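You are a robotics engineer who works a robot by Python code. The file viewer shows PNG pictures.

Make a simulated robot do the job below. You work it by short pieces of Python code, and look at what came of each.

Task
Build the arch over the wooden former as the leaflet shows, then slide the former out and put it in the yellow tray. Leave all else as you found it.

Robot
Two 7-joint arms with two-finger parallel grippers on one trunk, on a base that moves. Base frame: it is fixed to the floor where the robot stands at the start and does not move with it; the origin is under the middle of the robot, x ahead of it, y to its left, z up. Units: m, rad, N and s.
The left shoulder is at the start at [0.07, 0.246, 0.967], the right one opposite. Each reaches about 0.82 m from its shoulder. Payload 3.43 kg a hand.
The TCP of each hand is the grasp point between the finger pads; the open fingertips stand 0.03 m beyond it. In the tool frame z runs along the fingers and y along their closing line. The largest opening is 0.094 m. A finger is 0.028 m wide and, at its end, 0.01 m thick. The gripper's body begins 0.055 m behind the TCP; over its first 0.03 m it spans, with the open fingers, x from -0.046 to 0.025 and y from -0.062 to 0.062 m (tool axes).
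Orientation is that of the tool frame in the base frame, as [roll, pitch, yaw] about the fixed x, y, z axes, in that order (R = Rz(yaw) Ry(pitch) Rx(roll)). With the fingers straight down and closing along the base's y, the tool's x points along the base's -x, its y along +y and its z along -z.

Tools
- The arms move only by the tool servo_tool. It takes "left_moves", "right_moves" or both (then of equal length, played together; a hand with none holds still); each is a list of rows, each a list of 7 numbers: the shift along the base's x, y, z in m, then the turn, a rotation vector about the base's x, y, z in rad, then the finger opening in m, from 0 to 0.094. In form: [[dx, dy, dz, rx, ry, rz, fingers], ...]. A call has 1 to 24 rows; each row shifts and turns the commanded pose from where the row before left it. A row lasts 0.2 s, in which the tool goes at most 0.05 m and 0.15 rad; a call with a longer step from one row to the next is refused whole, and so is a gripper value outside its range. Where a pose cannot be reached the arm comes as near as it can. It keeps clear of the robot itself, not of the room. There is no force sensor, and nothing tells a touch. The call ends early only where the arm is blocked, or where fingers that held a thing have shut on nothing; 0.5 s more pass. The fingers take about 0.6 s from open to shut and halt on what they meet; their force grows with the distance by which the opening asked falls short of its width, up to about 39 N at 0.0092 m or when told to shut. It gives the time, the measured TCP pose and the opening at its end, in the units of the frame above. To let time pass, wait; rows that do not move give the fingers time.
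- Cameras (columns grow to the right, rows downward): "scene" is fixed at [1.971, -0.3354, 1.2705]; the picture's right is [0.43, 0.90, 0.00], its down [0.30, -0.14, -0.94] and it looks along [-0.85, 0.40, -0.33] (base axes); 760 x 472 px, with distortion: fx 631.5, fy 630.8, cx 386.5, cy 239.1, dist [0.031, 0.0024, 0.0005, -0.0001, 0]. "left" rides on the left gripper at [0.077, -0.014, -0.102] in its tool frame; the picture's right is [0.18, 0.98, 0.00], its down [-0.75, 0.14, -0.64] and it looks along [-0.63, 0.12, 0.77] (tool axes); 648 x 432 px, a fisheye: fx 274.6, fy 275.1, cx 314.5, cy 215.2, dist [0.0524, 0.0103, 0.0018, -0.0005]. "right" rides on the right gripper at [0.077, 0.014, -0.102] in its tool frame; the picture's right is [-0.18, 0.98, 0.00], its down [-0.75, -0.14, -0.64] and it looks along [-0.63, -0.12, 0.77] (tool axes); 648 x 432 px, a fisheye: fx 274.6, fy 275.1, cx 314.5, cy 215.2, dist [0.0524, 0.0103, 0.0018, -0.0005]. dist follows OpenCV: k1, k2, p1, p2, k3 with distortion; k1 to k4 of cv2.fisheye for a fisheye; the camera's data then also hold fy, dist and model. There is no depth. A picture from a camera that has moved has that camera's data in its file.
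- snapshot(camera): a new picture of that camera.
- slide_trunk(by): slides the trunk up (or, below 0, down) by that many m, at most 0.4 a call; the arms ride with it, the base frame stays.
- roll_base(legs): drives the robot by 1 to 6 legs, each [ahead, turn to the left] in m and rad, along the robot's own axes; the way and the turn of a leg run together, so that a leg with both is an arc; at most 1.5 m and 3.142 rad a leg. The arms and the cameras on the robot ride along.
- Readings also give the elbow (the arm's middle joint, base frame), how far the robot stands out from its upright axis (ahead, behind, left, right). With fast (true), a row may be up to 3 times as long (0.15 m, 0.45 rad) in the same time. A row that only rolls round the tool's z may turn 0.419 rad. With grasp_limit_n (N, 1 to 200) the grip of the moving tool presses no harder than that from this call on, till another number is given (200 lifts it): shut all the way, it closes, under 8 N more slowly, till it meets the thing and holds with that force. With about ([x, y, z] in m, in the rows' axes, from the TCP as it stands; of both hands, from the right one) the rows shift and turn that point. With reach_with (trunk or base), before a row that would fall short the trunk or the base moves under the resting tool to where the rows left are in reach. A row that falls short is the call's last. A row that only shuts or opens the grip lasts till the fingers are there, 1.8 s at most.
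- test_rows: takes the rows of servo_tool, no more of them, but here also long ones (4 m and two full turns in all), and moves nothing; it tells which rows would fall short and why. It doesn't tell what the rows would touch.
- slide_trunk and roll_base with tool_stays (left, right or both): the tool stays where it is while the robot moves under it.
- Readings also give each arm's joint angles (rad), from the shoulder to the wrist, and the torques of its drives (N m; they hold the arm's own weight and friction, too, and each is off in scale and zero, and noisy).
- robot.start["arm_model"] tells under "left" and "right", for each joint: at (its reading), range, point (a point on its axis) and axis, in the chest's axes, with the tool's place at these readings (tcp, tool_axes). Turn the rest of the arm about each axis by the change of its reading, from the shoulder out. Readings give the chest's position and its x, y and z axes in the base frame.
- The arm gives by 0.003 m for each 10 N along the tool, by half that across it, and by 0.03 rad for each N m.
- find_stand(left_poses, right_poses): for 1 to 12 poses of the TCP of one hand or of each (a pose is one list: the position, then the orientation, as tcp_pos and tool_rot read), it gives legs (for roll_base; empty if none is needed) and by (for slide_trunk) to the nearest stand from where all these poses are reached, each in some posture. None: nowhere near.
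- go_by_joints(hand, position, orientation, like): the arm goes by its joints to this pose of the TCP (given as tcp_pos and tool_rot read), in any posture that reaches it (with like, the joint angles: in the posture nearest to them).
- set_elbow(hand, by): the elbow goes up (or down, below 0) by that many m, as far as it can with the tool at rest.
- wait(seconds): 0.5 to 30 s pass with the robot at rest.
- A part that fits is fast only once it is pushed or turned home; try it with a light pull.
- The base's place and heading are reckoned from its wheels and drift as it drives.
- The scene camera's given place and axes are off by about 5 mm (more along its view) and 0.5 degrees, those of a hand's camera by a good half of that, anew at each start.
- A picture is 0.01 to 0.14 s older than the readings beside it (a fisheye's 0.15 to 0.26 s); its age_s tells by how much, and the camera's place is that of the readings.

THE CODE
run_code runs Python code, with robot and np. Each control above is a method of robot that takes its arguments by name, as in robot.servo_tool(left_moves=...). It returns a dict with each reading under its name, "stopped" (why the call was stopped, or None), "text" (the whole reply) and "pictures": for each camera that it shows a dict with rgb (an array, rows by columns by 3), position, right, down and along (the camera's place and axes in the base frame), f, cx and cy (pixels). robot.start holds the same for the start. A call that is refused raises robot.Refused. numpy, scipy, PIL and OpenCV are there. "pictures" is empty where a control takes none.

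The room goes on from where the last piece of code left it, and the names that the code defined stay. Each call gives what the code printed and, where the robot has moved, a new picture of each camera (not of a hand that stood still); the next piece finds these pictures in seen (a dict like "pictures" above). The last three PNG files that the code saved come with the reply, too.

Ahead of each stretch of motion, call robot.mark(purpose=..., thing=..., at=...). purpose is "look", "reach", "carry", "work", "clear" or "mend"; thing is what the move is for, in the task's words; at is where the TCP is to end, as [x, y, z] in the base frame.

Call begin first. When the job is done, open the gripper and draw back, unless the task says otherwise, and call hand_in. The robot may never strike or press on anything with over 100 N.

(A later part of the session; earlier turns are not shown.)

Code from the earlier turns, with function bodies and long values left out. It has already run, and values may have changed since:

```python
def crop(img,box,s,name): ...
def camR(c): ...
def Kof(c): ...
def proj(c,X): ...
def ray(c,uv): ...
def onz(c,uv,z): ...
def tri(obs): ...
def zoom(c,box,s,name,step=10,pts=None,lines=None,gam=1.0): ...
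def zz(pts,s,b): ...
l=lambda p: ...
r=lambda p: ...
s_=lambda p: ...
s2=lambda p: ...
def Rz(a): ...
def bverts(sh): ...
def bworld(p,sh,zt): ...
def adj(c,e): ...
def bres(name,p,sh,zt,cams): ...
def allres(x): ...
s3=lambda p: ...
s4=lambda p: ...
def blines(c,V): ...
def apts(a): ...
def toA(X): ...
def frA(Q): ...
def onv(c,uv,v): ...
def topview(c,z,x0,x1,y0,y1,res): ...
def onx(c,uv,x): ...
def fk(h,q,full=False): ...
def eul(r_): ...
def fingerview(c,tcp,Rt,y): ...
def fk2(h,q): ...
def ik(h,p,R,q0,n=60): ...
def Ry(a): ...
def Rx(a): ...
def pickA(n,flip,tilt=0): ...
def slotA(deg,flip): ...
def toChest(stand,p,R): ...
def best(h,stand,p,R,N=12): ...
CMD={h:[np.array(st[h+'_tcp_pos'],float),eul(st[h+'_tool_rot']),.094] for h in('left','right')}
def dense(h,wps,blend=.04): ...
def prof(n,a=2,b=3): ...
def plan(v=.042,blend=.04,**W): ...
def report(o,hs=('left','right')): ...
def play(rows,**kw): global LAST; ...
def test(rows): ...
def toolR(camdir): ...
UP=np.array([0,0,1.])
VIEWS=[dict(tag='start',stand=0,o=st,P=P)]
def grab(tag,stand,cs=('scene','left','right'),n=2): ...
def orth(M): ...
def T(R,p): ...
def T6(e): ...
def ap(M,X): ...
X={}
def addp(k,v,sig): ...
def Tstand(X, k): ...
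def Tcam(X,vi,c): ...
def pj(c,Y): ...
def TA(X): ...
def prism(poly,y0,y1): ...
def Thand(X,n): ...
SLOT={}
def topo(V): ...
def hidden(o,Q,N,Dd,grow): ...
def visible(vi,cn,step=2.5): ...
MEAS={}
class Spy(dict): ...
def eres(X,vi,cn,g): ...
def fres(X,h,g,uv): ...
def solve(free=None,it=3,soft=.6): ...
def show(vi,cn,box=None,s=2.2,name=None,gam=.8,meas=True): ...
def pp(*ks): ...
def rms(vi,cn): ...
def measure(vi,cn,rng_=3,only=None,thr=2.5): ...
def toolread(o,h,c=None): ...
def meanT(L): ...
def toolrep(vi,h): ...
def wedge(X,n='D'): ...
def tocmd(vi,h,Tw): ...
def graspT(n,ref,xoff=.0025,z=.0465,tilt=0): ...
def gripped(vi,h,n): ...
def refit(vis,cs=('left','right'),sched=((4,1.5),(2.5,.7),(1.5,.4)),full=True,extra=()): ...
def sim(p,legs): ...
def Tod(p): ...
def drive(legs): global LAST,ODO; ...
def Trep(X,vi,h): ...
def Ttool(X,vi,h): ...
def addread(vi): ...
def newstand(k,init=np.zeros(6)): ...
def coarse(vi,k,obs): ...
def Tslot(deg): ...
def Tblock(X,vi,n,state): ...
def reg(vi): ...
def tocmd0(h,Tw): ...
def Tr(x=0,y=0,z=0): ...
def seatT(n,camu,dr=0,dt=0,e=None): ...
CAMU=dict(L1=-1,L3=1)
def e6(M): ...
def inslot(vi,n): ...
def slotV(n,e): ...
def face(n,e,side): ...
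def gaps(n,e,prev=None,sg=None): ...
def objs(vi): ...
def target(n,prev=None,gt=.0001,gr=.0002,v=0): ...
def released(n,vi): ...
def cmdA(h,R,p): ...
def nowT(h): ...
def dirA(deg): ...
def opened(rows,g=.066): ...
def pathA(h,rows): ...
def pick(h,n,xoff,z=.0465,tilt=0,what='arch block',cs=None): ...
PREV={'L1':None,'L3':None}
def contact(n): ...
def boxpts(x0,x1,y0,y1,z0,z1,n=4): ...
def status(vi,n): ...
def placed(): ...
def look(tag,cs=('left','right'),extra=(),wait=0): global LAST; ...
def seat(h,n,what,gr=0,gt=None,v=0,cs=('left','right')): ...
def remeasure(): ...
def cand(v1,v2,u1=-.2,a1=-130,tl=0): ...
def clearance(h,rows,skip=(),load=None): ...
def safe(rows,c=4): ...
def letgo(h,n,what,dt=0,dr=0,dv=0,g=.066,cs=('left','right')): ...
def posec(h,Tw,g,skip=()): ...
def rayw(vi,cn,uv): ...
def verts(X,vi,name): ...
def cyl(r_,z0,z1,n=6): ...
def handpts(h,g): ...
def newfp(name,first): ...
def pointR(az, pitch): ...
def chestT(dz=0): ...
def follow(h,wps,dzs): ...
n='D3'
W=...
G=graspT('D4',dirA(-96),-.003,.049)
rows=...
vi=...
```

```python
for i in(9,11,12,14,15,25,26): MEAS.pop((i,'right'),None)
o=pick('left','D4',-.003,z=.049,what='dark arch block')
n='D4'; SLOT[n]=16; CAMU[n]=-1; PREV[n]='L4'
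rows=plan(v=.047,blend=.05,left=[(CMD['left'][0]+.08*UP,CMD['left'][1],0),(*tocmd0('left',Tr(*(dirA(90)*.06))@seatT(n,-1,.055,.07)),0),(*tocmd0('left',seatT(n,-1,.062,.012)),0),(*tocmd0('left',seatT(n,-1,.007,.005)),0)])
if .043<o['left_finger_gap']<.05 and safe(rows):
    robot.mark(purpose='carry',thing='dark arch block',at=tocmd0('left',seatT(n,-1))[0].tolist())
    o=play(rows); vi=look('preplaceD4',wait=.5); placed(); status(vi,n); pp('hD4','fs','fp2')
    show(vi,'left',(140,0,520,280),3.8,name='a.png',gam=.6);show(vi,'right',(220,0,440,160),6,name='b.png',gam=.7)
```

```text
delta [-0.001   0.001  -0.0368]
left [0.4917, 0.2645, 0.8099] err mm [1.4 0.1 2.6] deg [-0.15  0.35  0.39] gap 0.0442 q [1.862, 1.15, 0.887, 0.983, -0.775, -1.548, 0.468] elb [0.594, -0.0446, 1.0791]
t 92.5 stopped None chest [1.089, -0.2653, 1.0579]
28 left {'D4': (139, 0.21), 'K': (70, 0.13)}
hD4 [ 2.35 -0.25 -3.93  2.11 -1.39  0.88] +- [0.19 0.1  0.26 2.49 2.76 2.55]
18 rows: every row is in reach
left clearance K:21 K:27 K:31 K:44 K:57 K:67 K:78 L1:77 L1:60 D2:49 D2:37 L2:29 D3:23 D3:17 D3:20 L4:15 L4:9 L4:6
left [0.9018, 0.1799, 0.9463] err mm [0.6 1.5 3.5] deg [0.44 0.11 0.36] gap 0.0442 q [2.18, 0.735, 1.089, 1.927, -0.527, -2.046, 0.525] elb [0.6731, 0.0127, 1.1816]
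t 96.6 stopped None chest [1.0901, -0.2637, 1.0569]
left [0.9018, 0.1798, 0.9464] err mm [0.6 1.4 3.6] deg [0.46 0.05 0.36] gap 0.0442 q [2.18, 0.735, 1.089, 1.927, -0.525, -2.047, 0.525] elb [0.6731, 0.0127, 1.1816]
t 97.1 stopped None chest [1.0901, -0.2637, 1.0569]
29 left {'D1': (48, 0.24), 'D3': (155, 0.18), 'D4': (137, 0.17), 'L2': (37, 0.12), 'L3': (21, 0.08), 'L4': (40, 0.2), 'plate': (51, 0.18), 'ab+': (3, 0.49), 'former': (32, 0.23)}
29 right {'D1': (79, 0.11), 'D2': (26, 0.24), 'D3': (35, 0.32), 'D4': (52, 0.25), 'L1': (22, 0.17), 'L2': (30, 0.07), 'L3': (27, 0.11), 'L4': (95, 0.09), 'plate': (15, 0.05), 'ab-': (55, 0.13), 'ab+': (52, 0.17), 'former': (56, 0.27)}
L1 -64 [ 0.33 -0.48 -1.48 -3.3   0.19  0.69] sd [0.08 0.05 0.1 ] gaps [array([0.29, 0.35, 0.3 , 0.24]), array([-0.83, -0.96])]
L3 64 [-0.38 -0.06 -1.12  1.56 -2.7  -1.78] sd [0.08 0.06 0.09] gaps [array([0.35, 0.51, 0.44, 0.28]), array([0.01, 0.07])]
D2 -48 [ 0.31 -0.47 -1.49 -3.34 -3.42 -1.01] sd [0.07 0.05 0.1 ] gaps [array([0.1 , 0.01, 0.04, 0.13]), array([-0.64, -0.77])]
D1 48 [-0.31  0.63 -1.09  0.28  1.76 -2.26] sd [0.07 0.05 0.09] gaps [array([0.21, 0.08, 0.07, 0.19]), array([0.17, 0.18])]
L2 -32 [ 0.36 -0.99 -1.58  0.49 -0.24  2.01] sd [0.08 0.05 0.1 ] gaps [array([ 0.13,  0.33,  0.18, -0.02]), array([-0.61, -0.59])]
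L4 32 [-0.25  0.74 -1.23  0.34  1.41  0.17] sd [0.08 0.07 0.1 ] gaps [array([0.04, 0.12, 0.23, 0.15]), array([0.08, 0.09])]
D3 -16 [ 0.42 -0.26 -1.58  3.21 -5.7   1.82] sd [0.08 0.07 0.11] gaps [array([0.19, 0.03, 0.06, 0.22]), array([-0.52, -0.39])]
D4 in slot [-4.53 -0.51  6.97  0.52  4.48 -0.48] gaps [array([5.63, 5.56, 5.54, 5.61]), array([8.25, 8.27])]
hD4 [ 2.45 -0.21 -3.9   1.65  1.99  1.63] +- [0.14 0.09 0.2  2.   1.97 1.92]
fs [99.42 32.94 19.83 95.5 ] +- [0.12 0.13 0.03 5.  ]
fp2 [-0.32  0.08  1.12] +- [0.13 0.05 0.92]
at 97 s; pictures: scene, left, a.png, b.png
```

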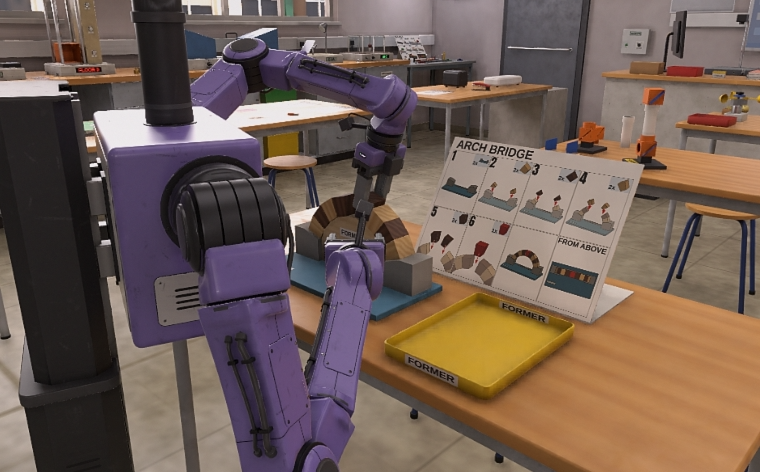

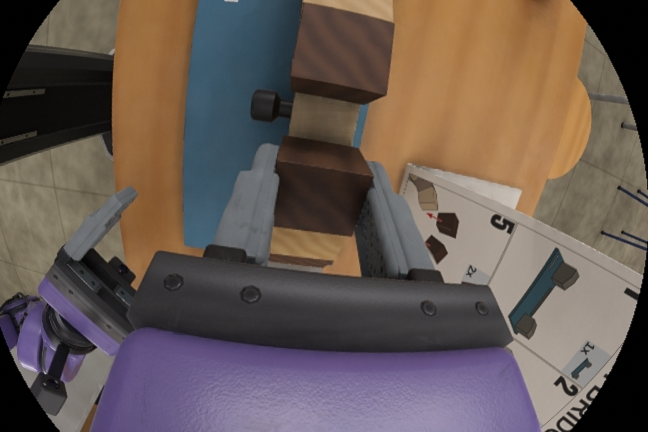

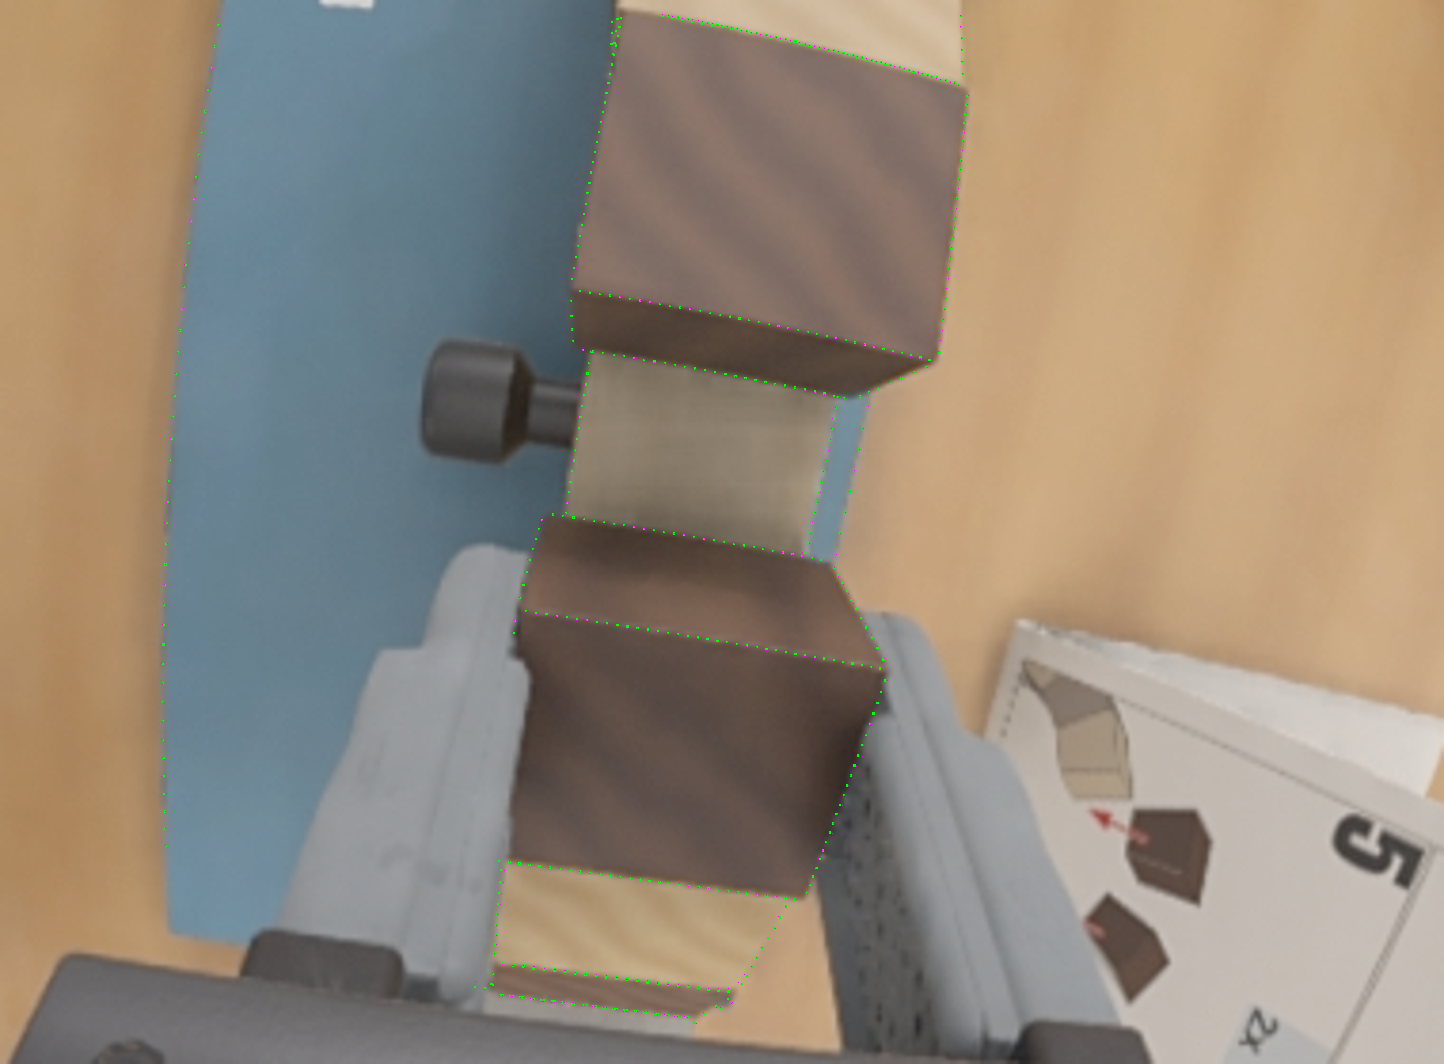

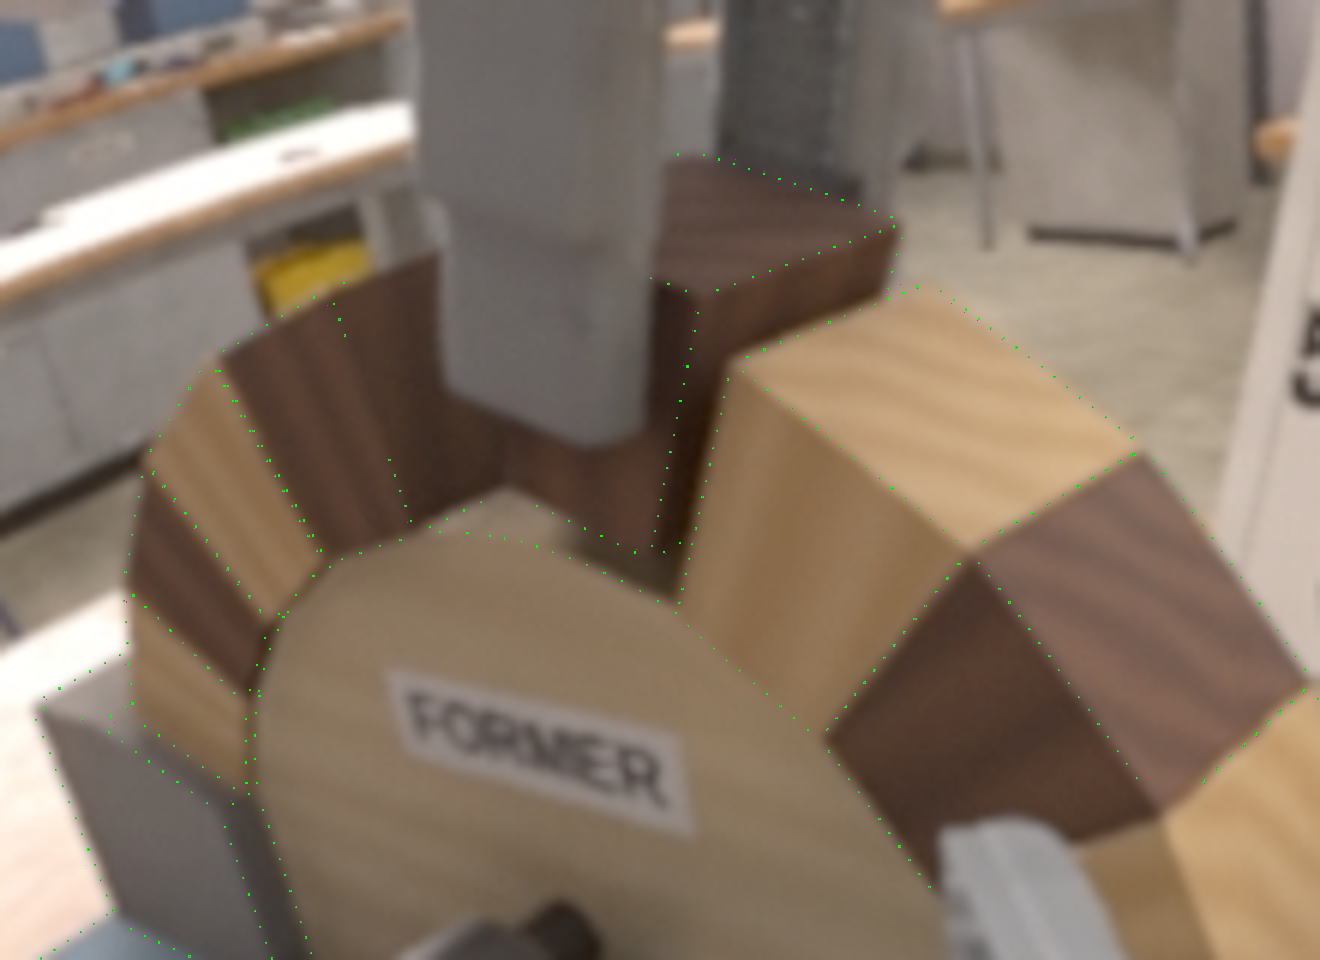

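```python
MEAS.pop((24,'right'))
vi=seat('left','D4','dark arch block',gr=0,gt=.0002,v=.0001)
show(vi,'left',(140,0,520,280),3.8,name='a.png',gam=.6);show(vi,'right',(220,0,440,160),6,name='b.png',gam=.7)
```

```text
target [-0.2816  0.1    -1.3071  0.      2.8842  0.    ]
left [0.9029, 0.1797, 0.9374] err mm [0.3 0.1 3.7] deg [0.43 0.2  0.33] gap 0.0442 q [2.145, 0.735, 1.107, 1.925, -0.552, -2.044, 0.536] elb [0.6748, 0.0149, 1.1742]
t 97.9 stopped None chest [1.09, -0.2638, 1.0567]
left [0.9029, 0.1796, 0.9373] err mm [0.3 0.  3.6] deg [0.43 0.2  0.33] gap 0.0442 q [2.145, 0.735, 1.107, 1.925, -0.552, -2.044, 0.536] elb [0.6748, 0.0149, 1.1742]
t 98.4 stopped None chest [1.0899, -0.2639, 1.0566]
30 left {'D1': (25, 0.21), 'D3': (149, 0.17), 'D4': (138, 0.19), 'L2': (19, 0.11), 'L4': (75, 0.16), 'plate': (49, 0.18), 'former': (32, 0.17)}
30 right {'D1': (78, 0.08), 'D2': (27, 0.22), 'D3': (36, 0.38), 'D4': (36, 0.28), 'L1': (23, 0.19), 'L2': (30, 0.17), 'L3': (27, 0.12), 'L4': (81, 0.1), 'plate': (15, 0.05), 'ab-': (55, 0.17), 'ab+': (51, 0.15), 'former': (46, 0.33)}
L1 -64 [ 0.31 -0.47 -1.47 -3.1   0.26  0.56] sd [0.08 0.05 0.1 ] gaps [array([0.28, 0.34, 0.3 , 0.23]), array([-0.74, -0.86])]
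L3 64 [-0.33 -0.06 -1.11  1.41 -3.2  -1.93] sd [0.08 0.06 0.09] gaps [array([0.31, 0.5 , 0.42, 0.24]), array([-0.05,  0.  ])]
D2 -48 [ 0.29 -0.5  -1.45 -3.98 -3.64 -1.2 ] sd [0.07 0.05 0.1 ] gaps [array([0.09, 0.01, 0.04, 0.12]), array([-0.51, -0.67])]
D1 48 [-0.27  0.65 -1.12  0.62  0.77 -2.4 ] sd [0.07 0.05 0.09] gaps [array([0.17, 0.08, 0.07, 0.16]), array([0.07, 0.09])]
L2 -32 [ 0.36 -1.02 -1.62  0.   -0.02  1.13] sd [0.08 0.05 0.1 ] gaps [array([ 0.11,  0.34,  0.21, -0.02]), array([-0.58, -0.58])]
L4 32 [-0.2   0.72 -1.22 -0.14  1.21  0.09] sd [0.08 0.06 0.09] gaps [array([0.03, 0.09, 0.2 , 0.14]), array([0.06, 0.06])]
D3 -16 [ 0.42 -0.23 -1.61  1.23 -5.72  1.22] sd [0.08 0.06 0.1 ] gaps [array([0.17, 0.02, 0.02, 0.18]), array([-0.47, -0.42])]
D4 in slot [-0.21  0.02 -0.8   0.14  5.82  0.83] gaps [array([0.26, 0.15, 0.18, 0.29]), array([0.5 , 0.51])]
v29left [-0.38 -0.47  0.05 -0.77  1.01  1.33] +- [0.19 0.17 0.19 1.11 1.2  1.01]
v30left [-0.43 -0.58 -0.48 -1.19  2.01  1.11] +- [0.19 0.17 0.18 1.11 1.37 1.08]
at 98 s; pictures: scene, left, a.png, b.png
```

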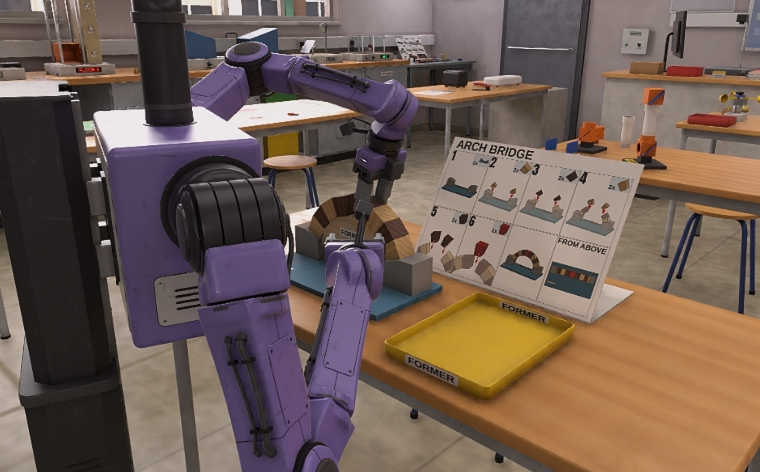

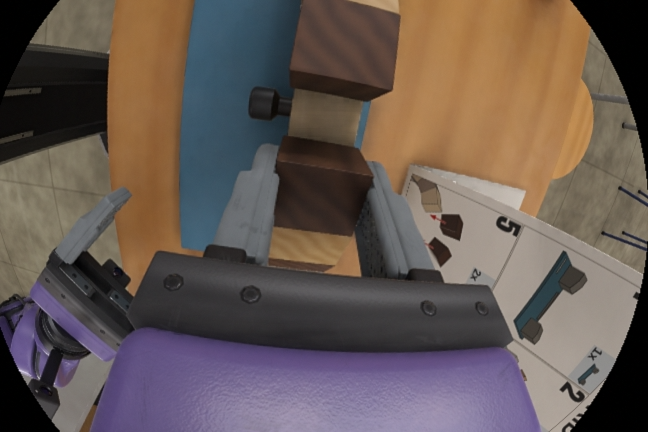

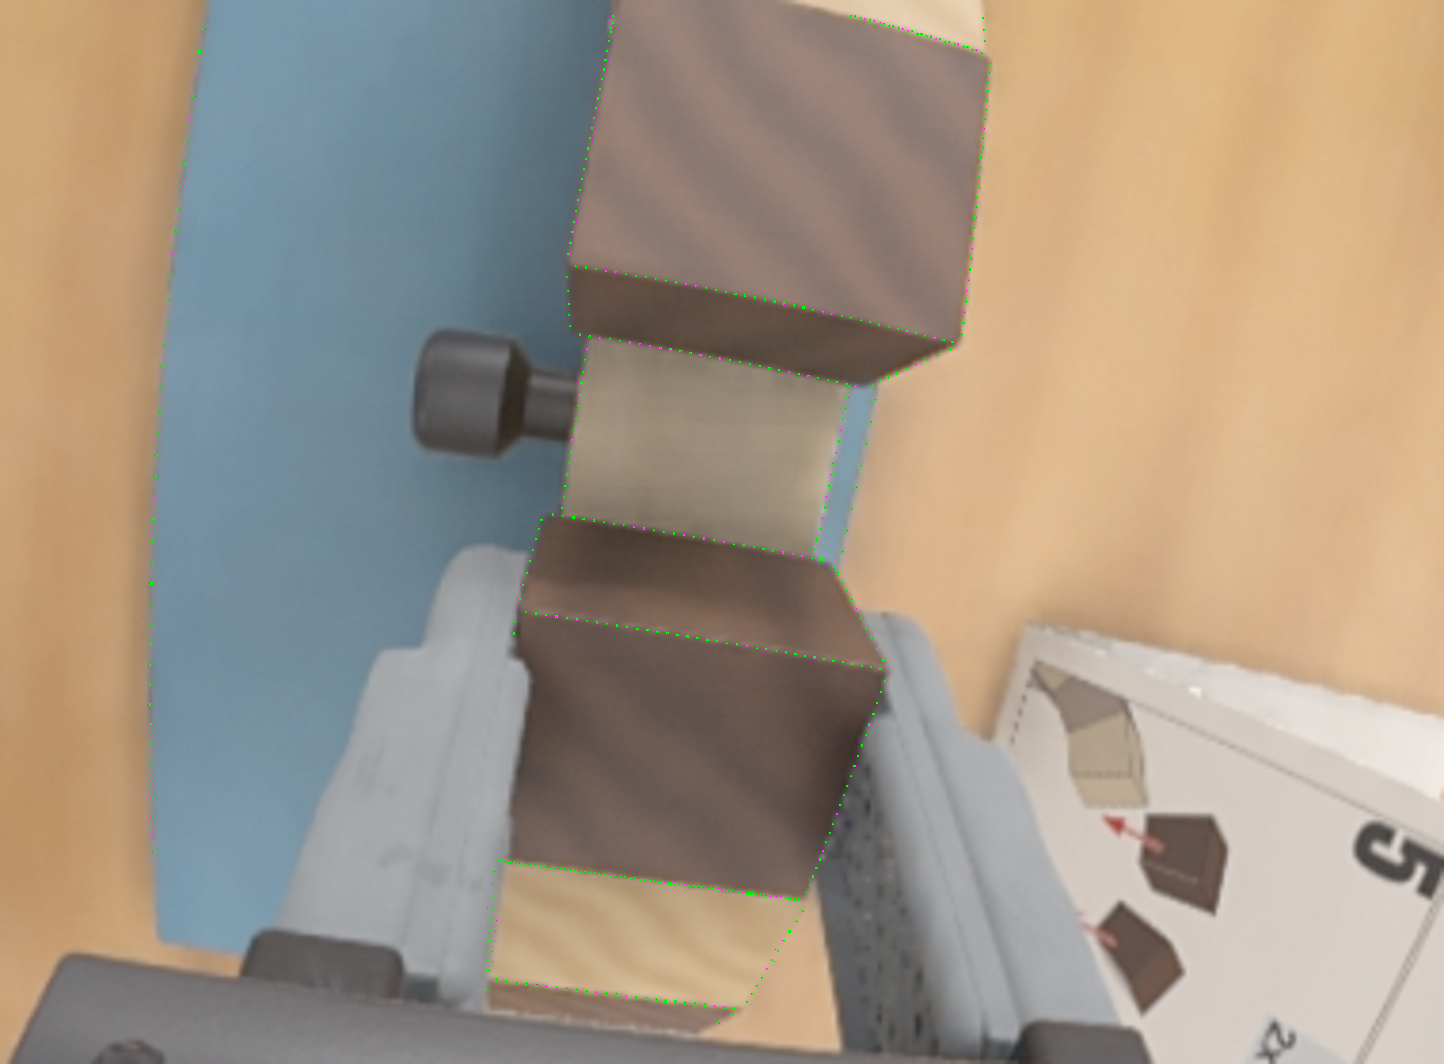

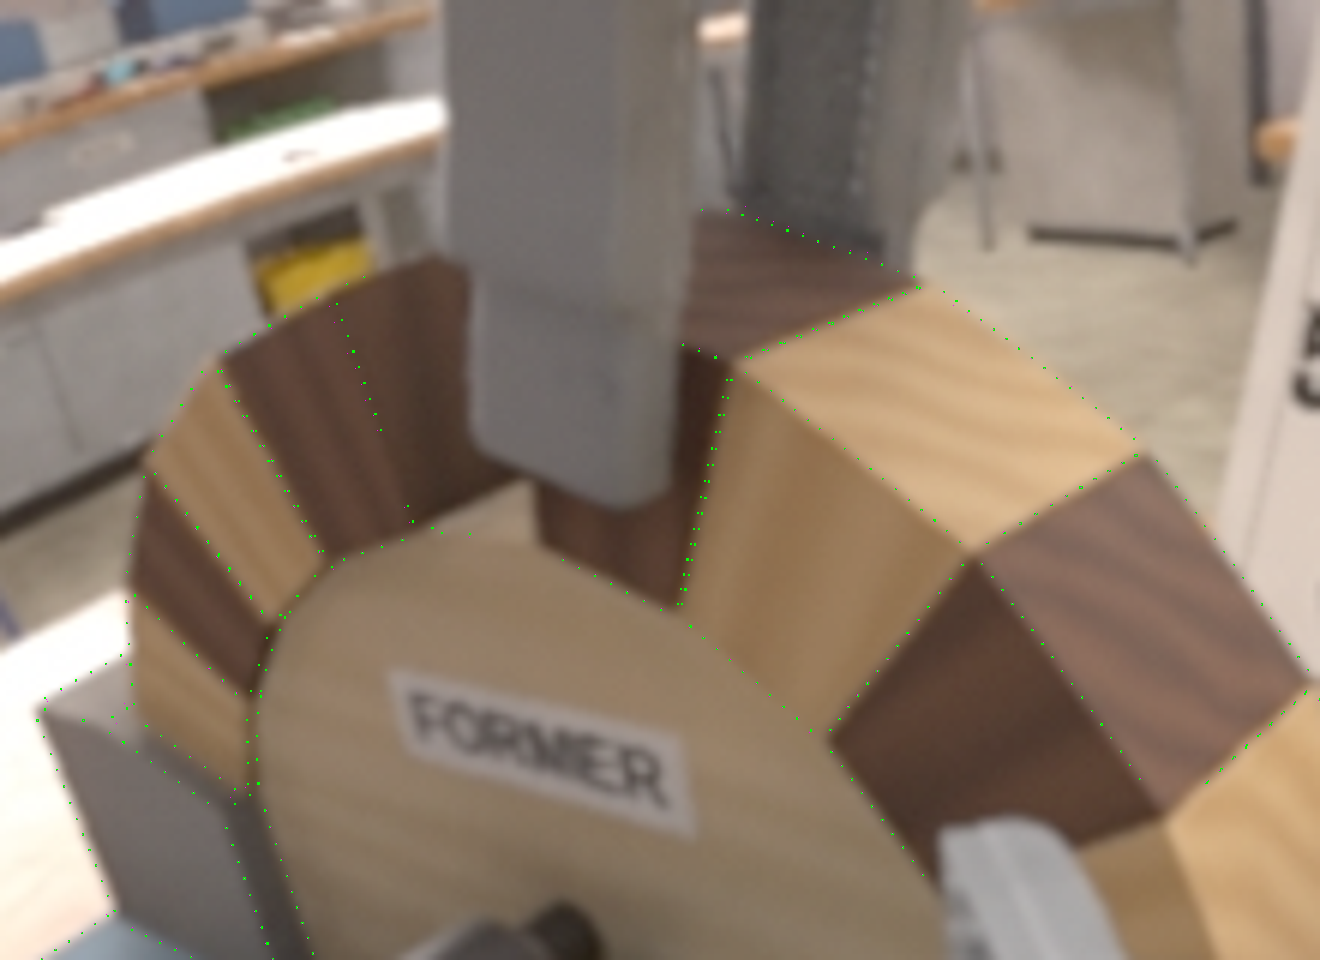

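```python
MEAS.pop((29,'right')); MEAS.pop((30,'right'))
vi=letgo('left','D4','dark arch block',cs=('left',))
G=graspT('K',dirA(-147),0,.052)
rows=plan(v=.047,blend=.05,left=[(*tocmd0('left',seatT('D4',-1,.068,.008)),.066),(*tocmd0('left',Tr(*(dirA(-45)*.02+.11*UP))@G),.068),(*tocmd0('left',Tr(0,0,.036)@G),.068)])
if safe(rows):
    robot.mark(purpose='reach',thing='red keystone',at=tocmd0('left',G)[0].tolist())
    o=play(rows); vi=look('preK',wait=.5); placed()
    show(vi,'right',(220,0,440,160),6,name='b.png',gam=.7)
```

```text
left [0.903, 0.1798, 0.9372] err mm [0.4 0.2 3.5] deg [0.43 0.2  0.33] gap 0.0658 q [2.145, 0.735, 1.107, 1.925, -0.552, -2.044, 0.536] elb [0.6748, 0.0149, 1.1742]
t 99.0 stopped None chest [1.0901, -0.2637, 1.0566]
31 left {'D1': (26, 0.25), 'D3': (149, 0.22), 'D4': (152, 0.13), 'L2': (17, 0.06), 'L4': (76, 0.22), 'plate': (46, 0.13), 'ab+': (19, 0.19), 'former': (32, 0.19)}
L1 -64 [ 0.39 -0.44 -1.62 -1.22  1.96  0.32] sd [0.08 0.05 0.1 ] gaps [array([0.25, 0.34, 0.32, 0.23]), array([-1.01, -1.05])]
L3 64 [-0.4  -0.08 -1.17  0.61 -2.87 -1.8 ] sd [0.09 0.06 0.09] gaps [array([0.34, 0.46, 0.39, 0.26]), array([-0.07, -0.04])]
D2 -48 [ 0.4  -0.47 -1.57 -2.35 -2.94 -0.62] sd [0.08 0.05 0.1 ] gaps [array([0.15, 0.01, 0.03, 0.17]), array([-0.76, -0.86])]
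D1 48 [-0.31  0.66 -1.2   2.16 -0.03 -2.51] sd [0.08 0.05 0.09] gaps [array([0.14, 0.09, 0.08, 0.13]), array([-0.05,  0.04])]
L2 -32 [ 0.46 -1.04 -1.58 -0.38 -0.42  0.62] sd [0.08 0.06 0.1 ] gaps [array([0.12, 0.29, 0.21, 0.04]), array([-0.64, -0.65])]
L4 32 [-0.25  0.72 -1.25 -0.57  0.64 -0.71] sd [0.08 0.06 0.09] gaps [array([0.08, 0.11, 0.2 , 0.17]), array([ 0.  , -0.02])]
D3 -16 [ 0.49 -0.27 -1.52 -0.98 -5.11  1.6 ] sd [0.08 0.06 0.11] gaps [array([0.22, 0.09, 0.04, 0.17]), array([-0.44, -0.48])]
D4 16 [-0.28  0.14 -1.2   0.53  6.16  0.64] sd [0.1  0.09 0.17] gaps [array([0.27, 0.1 , 0.16, 0.33]), array([0.02, 0.04])]
14 rows: every row is in reach
left clearance D4:10 D4:10 L4:22 D4:20 D3:13 D3:15 D3:36 D3:59 ab-:88 K:98 K:79 K:49 K:28 K:17
left [0.5582, 0.3222, 0.8481] err mm [0.7 0.  3. ] deg [0.15 0.13 0.2 ] gap 0.0658 q [1.792, 0.988, 1.08, 0.911, -0.77, -1.695, -0.227] elb [0.6218, -0.0037, 1.0851]
t 102.3 stopped None chest [1.0899, -0.2637, 1.0566]
left [0.5585, 0.3224, 0.8484] err mm [1.  0.2 3.3] deg [0.14 0.21 0.32] gap 0.0658 q [1.794, 0.988, 1.08, 0.915, -0.771, -1.693, -0.225] elb [0.622, -0.0053, 1.0844]
t 102.8 stopped None chest [1.0899, -0.2637, 1.0566]
32 left {'K': (126, 0.21), 'plate': (128, 0.33), 'ab-': (15, 0.2), 'ab+': (22, 0.14), 'former': (41, 0.47)}
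32 right {'D1': (80, 0.11), 'D2': (26, 0.22), 'D3': (52, 0.28), 'D4': (87, 0.24), 'L1': (23, 0.16), 'L2': (30, 0.18), 'L3': (27, 0.14), 'L4': (96, 0.09), 'plate': (16, 0.12), 'ab-': (54, 0.16), 'ab+': (52, 0.12), 'former': (49, 0.4)}
L1 -64 [ 0.35 -0.46 -1.54 -2.36  1.34  0.36] sd [0.08 0.05 0.1 ] gaps [array([0.25, 0.34, 0.31, 0.22]), array([-0.88, -0.97])]
L3 64 [-0.38 -0.07 -1.15  0.96 -3.17 -1.56] sd [0.08 0.06 0.09] gaps [array([0.32, 0.48, 0.42, 0.26]), array([-0.01,  0.03])]
D2 -48 [ 0.34 -0.5  -1.5  -3.36 -3.13 -0.98] sd [0.07 0.05 0.1 ] gaps [array([0.11, 0.01, 0.03, 0.13]), array([-0.64, -0.77])]
D1 48 [-0.3   0.65 -1.17  1.54 -0.11 -2.36] sd [0.07 0.05 0.09] gaps [array([0.13, 0.09, 0.07, 0.11]), array([0.05, 0.11])]
L2 -32 [ 0.41 -1.03 -1.59  0.41 -0.16  1.06] sd [0.08 0.05 0.1 ] gaps [array([0.11, 0.32, 0.21, 0.  ]), array([-0.63, -0.61])]
L4 32 [-0.24  0.73 -1.23 -0.21  0.58 -0.07] sd [0.08 0.06 0.09] gaps [array([0.04, 0.09, 0.2 , 0.15]), array([0.07, 0.06])]
D3 -16 [ 0.45 -0.25 -1.57 -0.15 -4.89  1.77] sd [0.08 0.06 0.1 ] gaps [array([0.17, 0.06, 0.03, 0.14]), array([-0.45, -0.46])]
D4 16 [-0.23  0.19 -1.22  1.73  5.21  3.5 ] sd [0.09 0.08 0.12] gaps [array([0.12, 0.01, 0.18, 0.29]), array([0.03, 0.1 ])]
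at 103 s; pictures: scene, left, b.png
```

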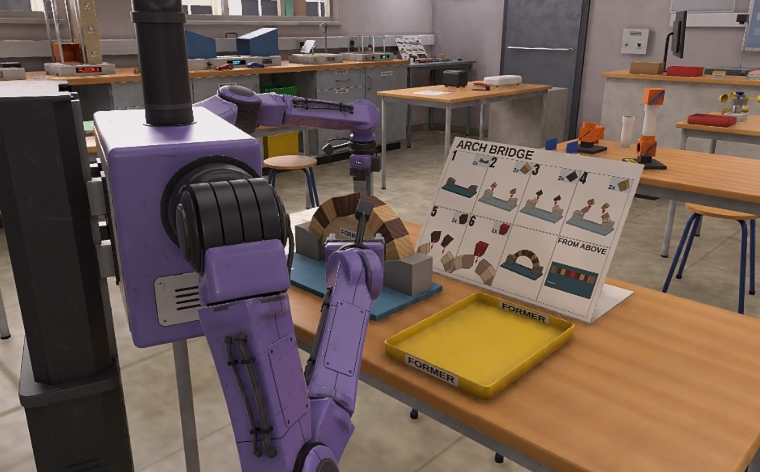

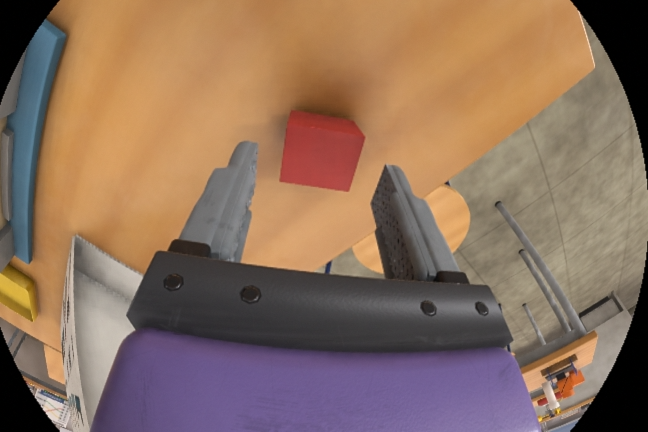

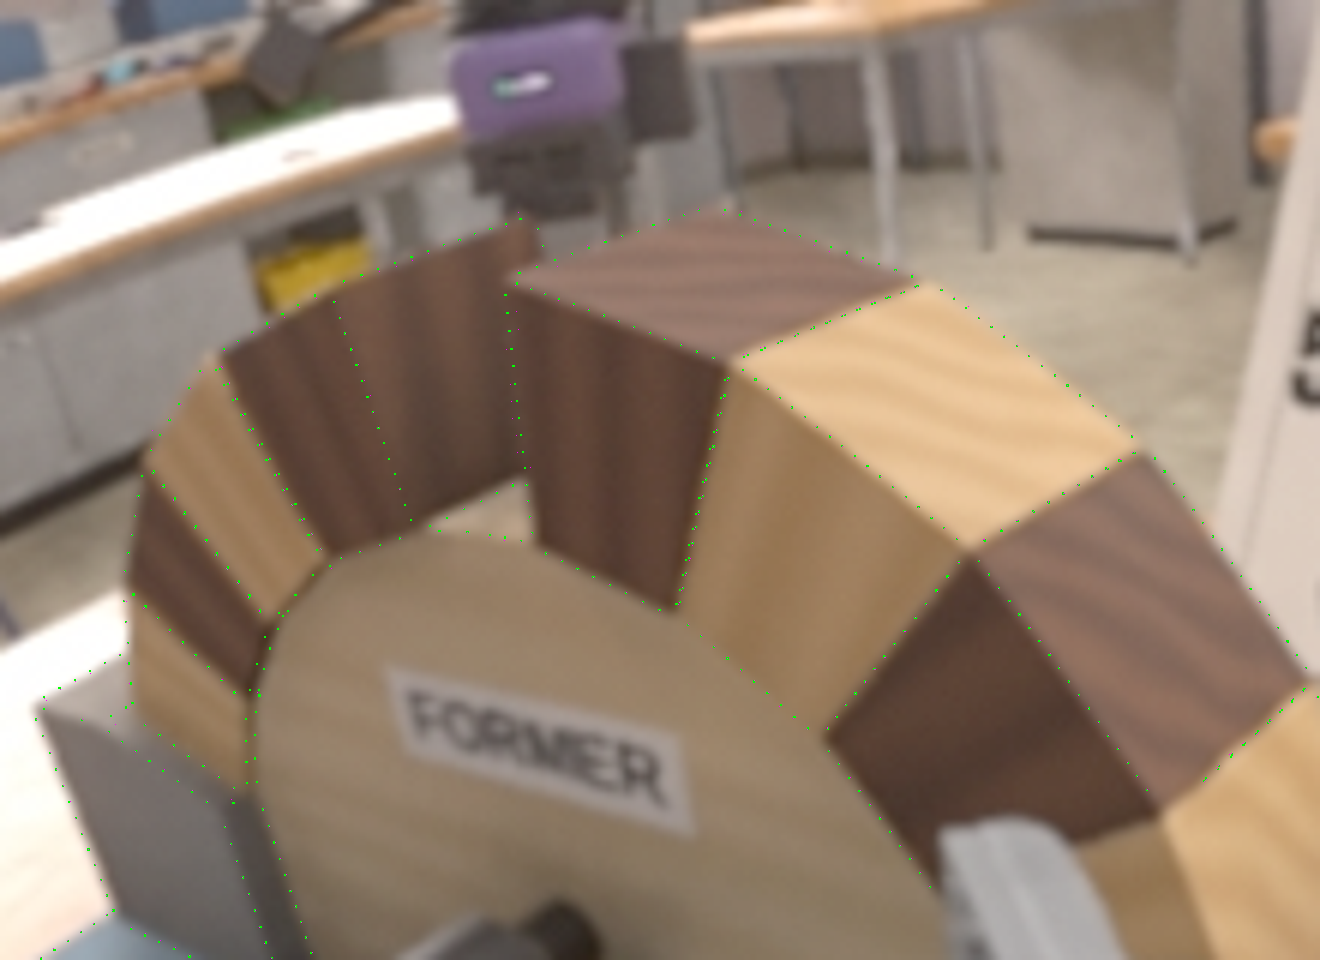

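```python
o=pick('left','K',0,z=.052,what='red keystone')
n='K'; SLOT[n]=0; CAMU[n]=-1; PREV[n]='D3'
def kstatus(vi):
    e=inslot(vi,'K') if VIEWS[vi]['state']['K']=='left' else X[VIEWS[vi]['state']['K']]
    print('K',(e*1e3).round(2),'left gap',(gaps('K',e,'D3',-1)[0]*1e3).round(2),'right gap',(gaps('K',e,'D4',1)[0]*1e3).round(2),'former',(gaps('K',e,'D4',1)[1]*1e3).round(2))
rows=plan(v=.036,blend=.04,left=[(CMD['left'][0]+.07*UP,CMD['left'][1],0),(*tocmd0('left',Tr(*(dirA(135)*.07))@seatT(n,-1,.066)),0),(*tocmd0('left',seatT(n,-1,.072)),0),(*tocmd0('left',seatT(n,-1,.05)),0)])
rows['left']=np.r_[rows['left'],[[0,0,-z_,0,0,0,0] for z_ in(.01,.009,.007)]]
if .043<o['left_finger_gap']<.046 and safe(rows,2):
    robot.mark(purpose='carry',thing='red keystone',at=tocmd0('left',seatT(n,-1))[0].tolist())
    o=play(rows); vi=look('preplaceK',wait=.5); placed(); kstatus(vi); pp('hK','g0')
    show(vi,'left',(140,0,520,280),3.8,name='a.png',gam=.6);show(vi,'right',(220,0,440,160),6,name='b.png',gam=.7)
```

```text
delta [-0.0012  0.0003 -0.0354]
left [0.5567, 0.323, 0.8127] err mm [0.4 0.6 3. ] deg [0.37 0.24 0.46] gap 0.0443 q [1.698, 0.986, 1.124, 0.899, -0.822, -1.604, -0.26] elb [0.6204, -0.0039, 1.0661]
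t 105.1 stopped None chest [1.0899, -0.2637, 1.0567]
33 left {'K': (140, 0.2), 'plate': (65, 0.35)}
hK [ 0.3   0.11 -6.27 -1.82  6.14 -1.19] +- [0.19 0.1  0.27 2.53 2.41 2.48]
19 rows: every row is in reach
left clearance plate:128 plate:136 ab-:132 plate:130 plate:115 D3:99 L1:84 D2:70 D2:52 D2:35 D3:25 L2:22 D3:25 D3:24 D3:15 D4:8 D3:5 D3:4 D3:3
left [0.8677, 0.1685, 0.9686] err mm [0.9 2.6 2.4] deg [0.3  0.   0.34] gap 0.0443 q [2.19, 1.073, 1.19, 2.073, -0.616, -1.925, 0.363] elb [0.607, -0.0478, 1.1458]
t 109.4 stopped None chest [1.0888, -0.2646, 1.058]
left [0.8677, 0.1686, 0.9684] err mm [0.9 2.7 2.2] deg [0.28 0.06 0.45] gap 0.0443 q [2.19, 1.073, 1.19, 2.073, -0.616, -1.925, 0.363] elb [0.607, -0.0478, 1.1458]
t 109.9 stopped None chest [1.0888, -0.2646, 1.058]
34 left {'D1': (18, 0.16), 'D2': (5, 0.2), 'D3': (119, 0.17), 'D4': (26, 0.09), 'K': (112, 0.22), 'L2': (74, 0.08), 'L4': (45, 0.15), 'plate': (41, 0.15), 'ab+': (19, 0.12)}
34 right {'D1': (80, 0.09), 'D2': (27, 0.19), 'D3': (40, 0.19), 'D4': (83, 0.19), 'K': (42, 0.13), 'L1': (23, 0.17), 'L2': (30, 0.19), 'L3': (27, 0.1), 'L4': (94, 0.08), 'plate': (16, 0.1), 'ab-': (55, 0.12), 'ab+': (51, 0.14), 'former': (49, 0.33)}
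L1 -64 [ 0.33 -0.48 -1.52 -3.24  1.15  0.47] sd [0.08 0.05 0.1 ] gaps [array([0.25, 0.34, 0.29, 0.21]), array([-0.79, -0.92])]
L3 64 [-0.36 -0.06 -1.17  1.2  -3.66 -1.53] sd [0.08 0.06 0.08] gaps [array([0.29, 0.48, 0.42, 0.23]), array([-0.03,  0.02])]
D2 -48 [ 0.31 -0.53 -1.55 -5.75 -1.92 -1.4 ] sd [0.07 0.05 0.09] gaps [array([0.05, 0.01, 0.04, 0.07]), array([-0.59, -0.82])]
D1 48 [-0.29  0.66 -1.2   1.11 -0.46 -2.38] sd [0.07 0.05 0.09] gaps [array([0.13, 0.08, 0.06, 0.1 ]), array([0.04, 0.08])]
L2 -32 [ 0.35 -1.01 -1.6   1.3   0.09  0.88] sd [0.07 0.05 0.09] gaps [array([ 0.08,  0.26,  0.13, -0.05]), array([-0.6 , -0.55])]
L4 32 [-0.24  0.75 -1.28 -0.25 -0.04  0.04] sd [0.07 0.06 0.08] gaps [array([0.01, 0.08, 0.19, 0.12]), array([0.04, 0.03])]
D3 -16 [ 0.38 -0.23 -1.61  0.2  -4.7   1.05] sd [0.07 0.06 0.1 ] gaps [array([0.12, 0.01, 0.02, 0.12]), array([-0.46, -0.46])]
D4 16 [-0.22  0.18 -1.26  1.66  4.39  4.4 ] sd [0.08 0.07 0.1 ] gaps [array([ 0.06, -0.03,  0.17,  0.27]), array([0.02, 0.08])]
K [ 0.79  0.61 23.39 -0.13  1.22 -2.82] left gap [3.81 4.13 4.3  3.98] right gap [2.72 2.93 2.62 2.41] former [24.66 24.65]
hK [ 0.1  -0.06 -5.92 -3.69  7.47 -2.25] +- [0.14 0.08 0.2  2.01 1.99 1.94]
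g0 [0.15] +- [0.05]
at 110 s; pictures: scene, left, a.png, b.png
```

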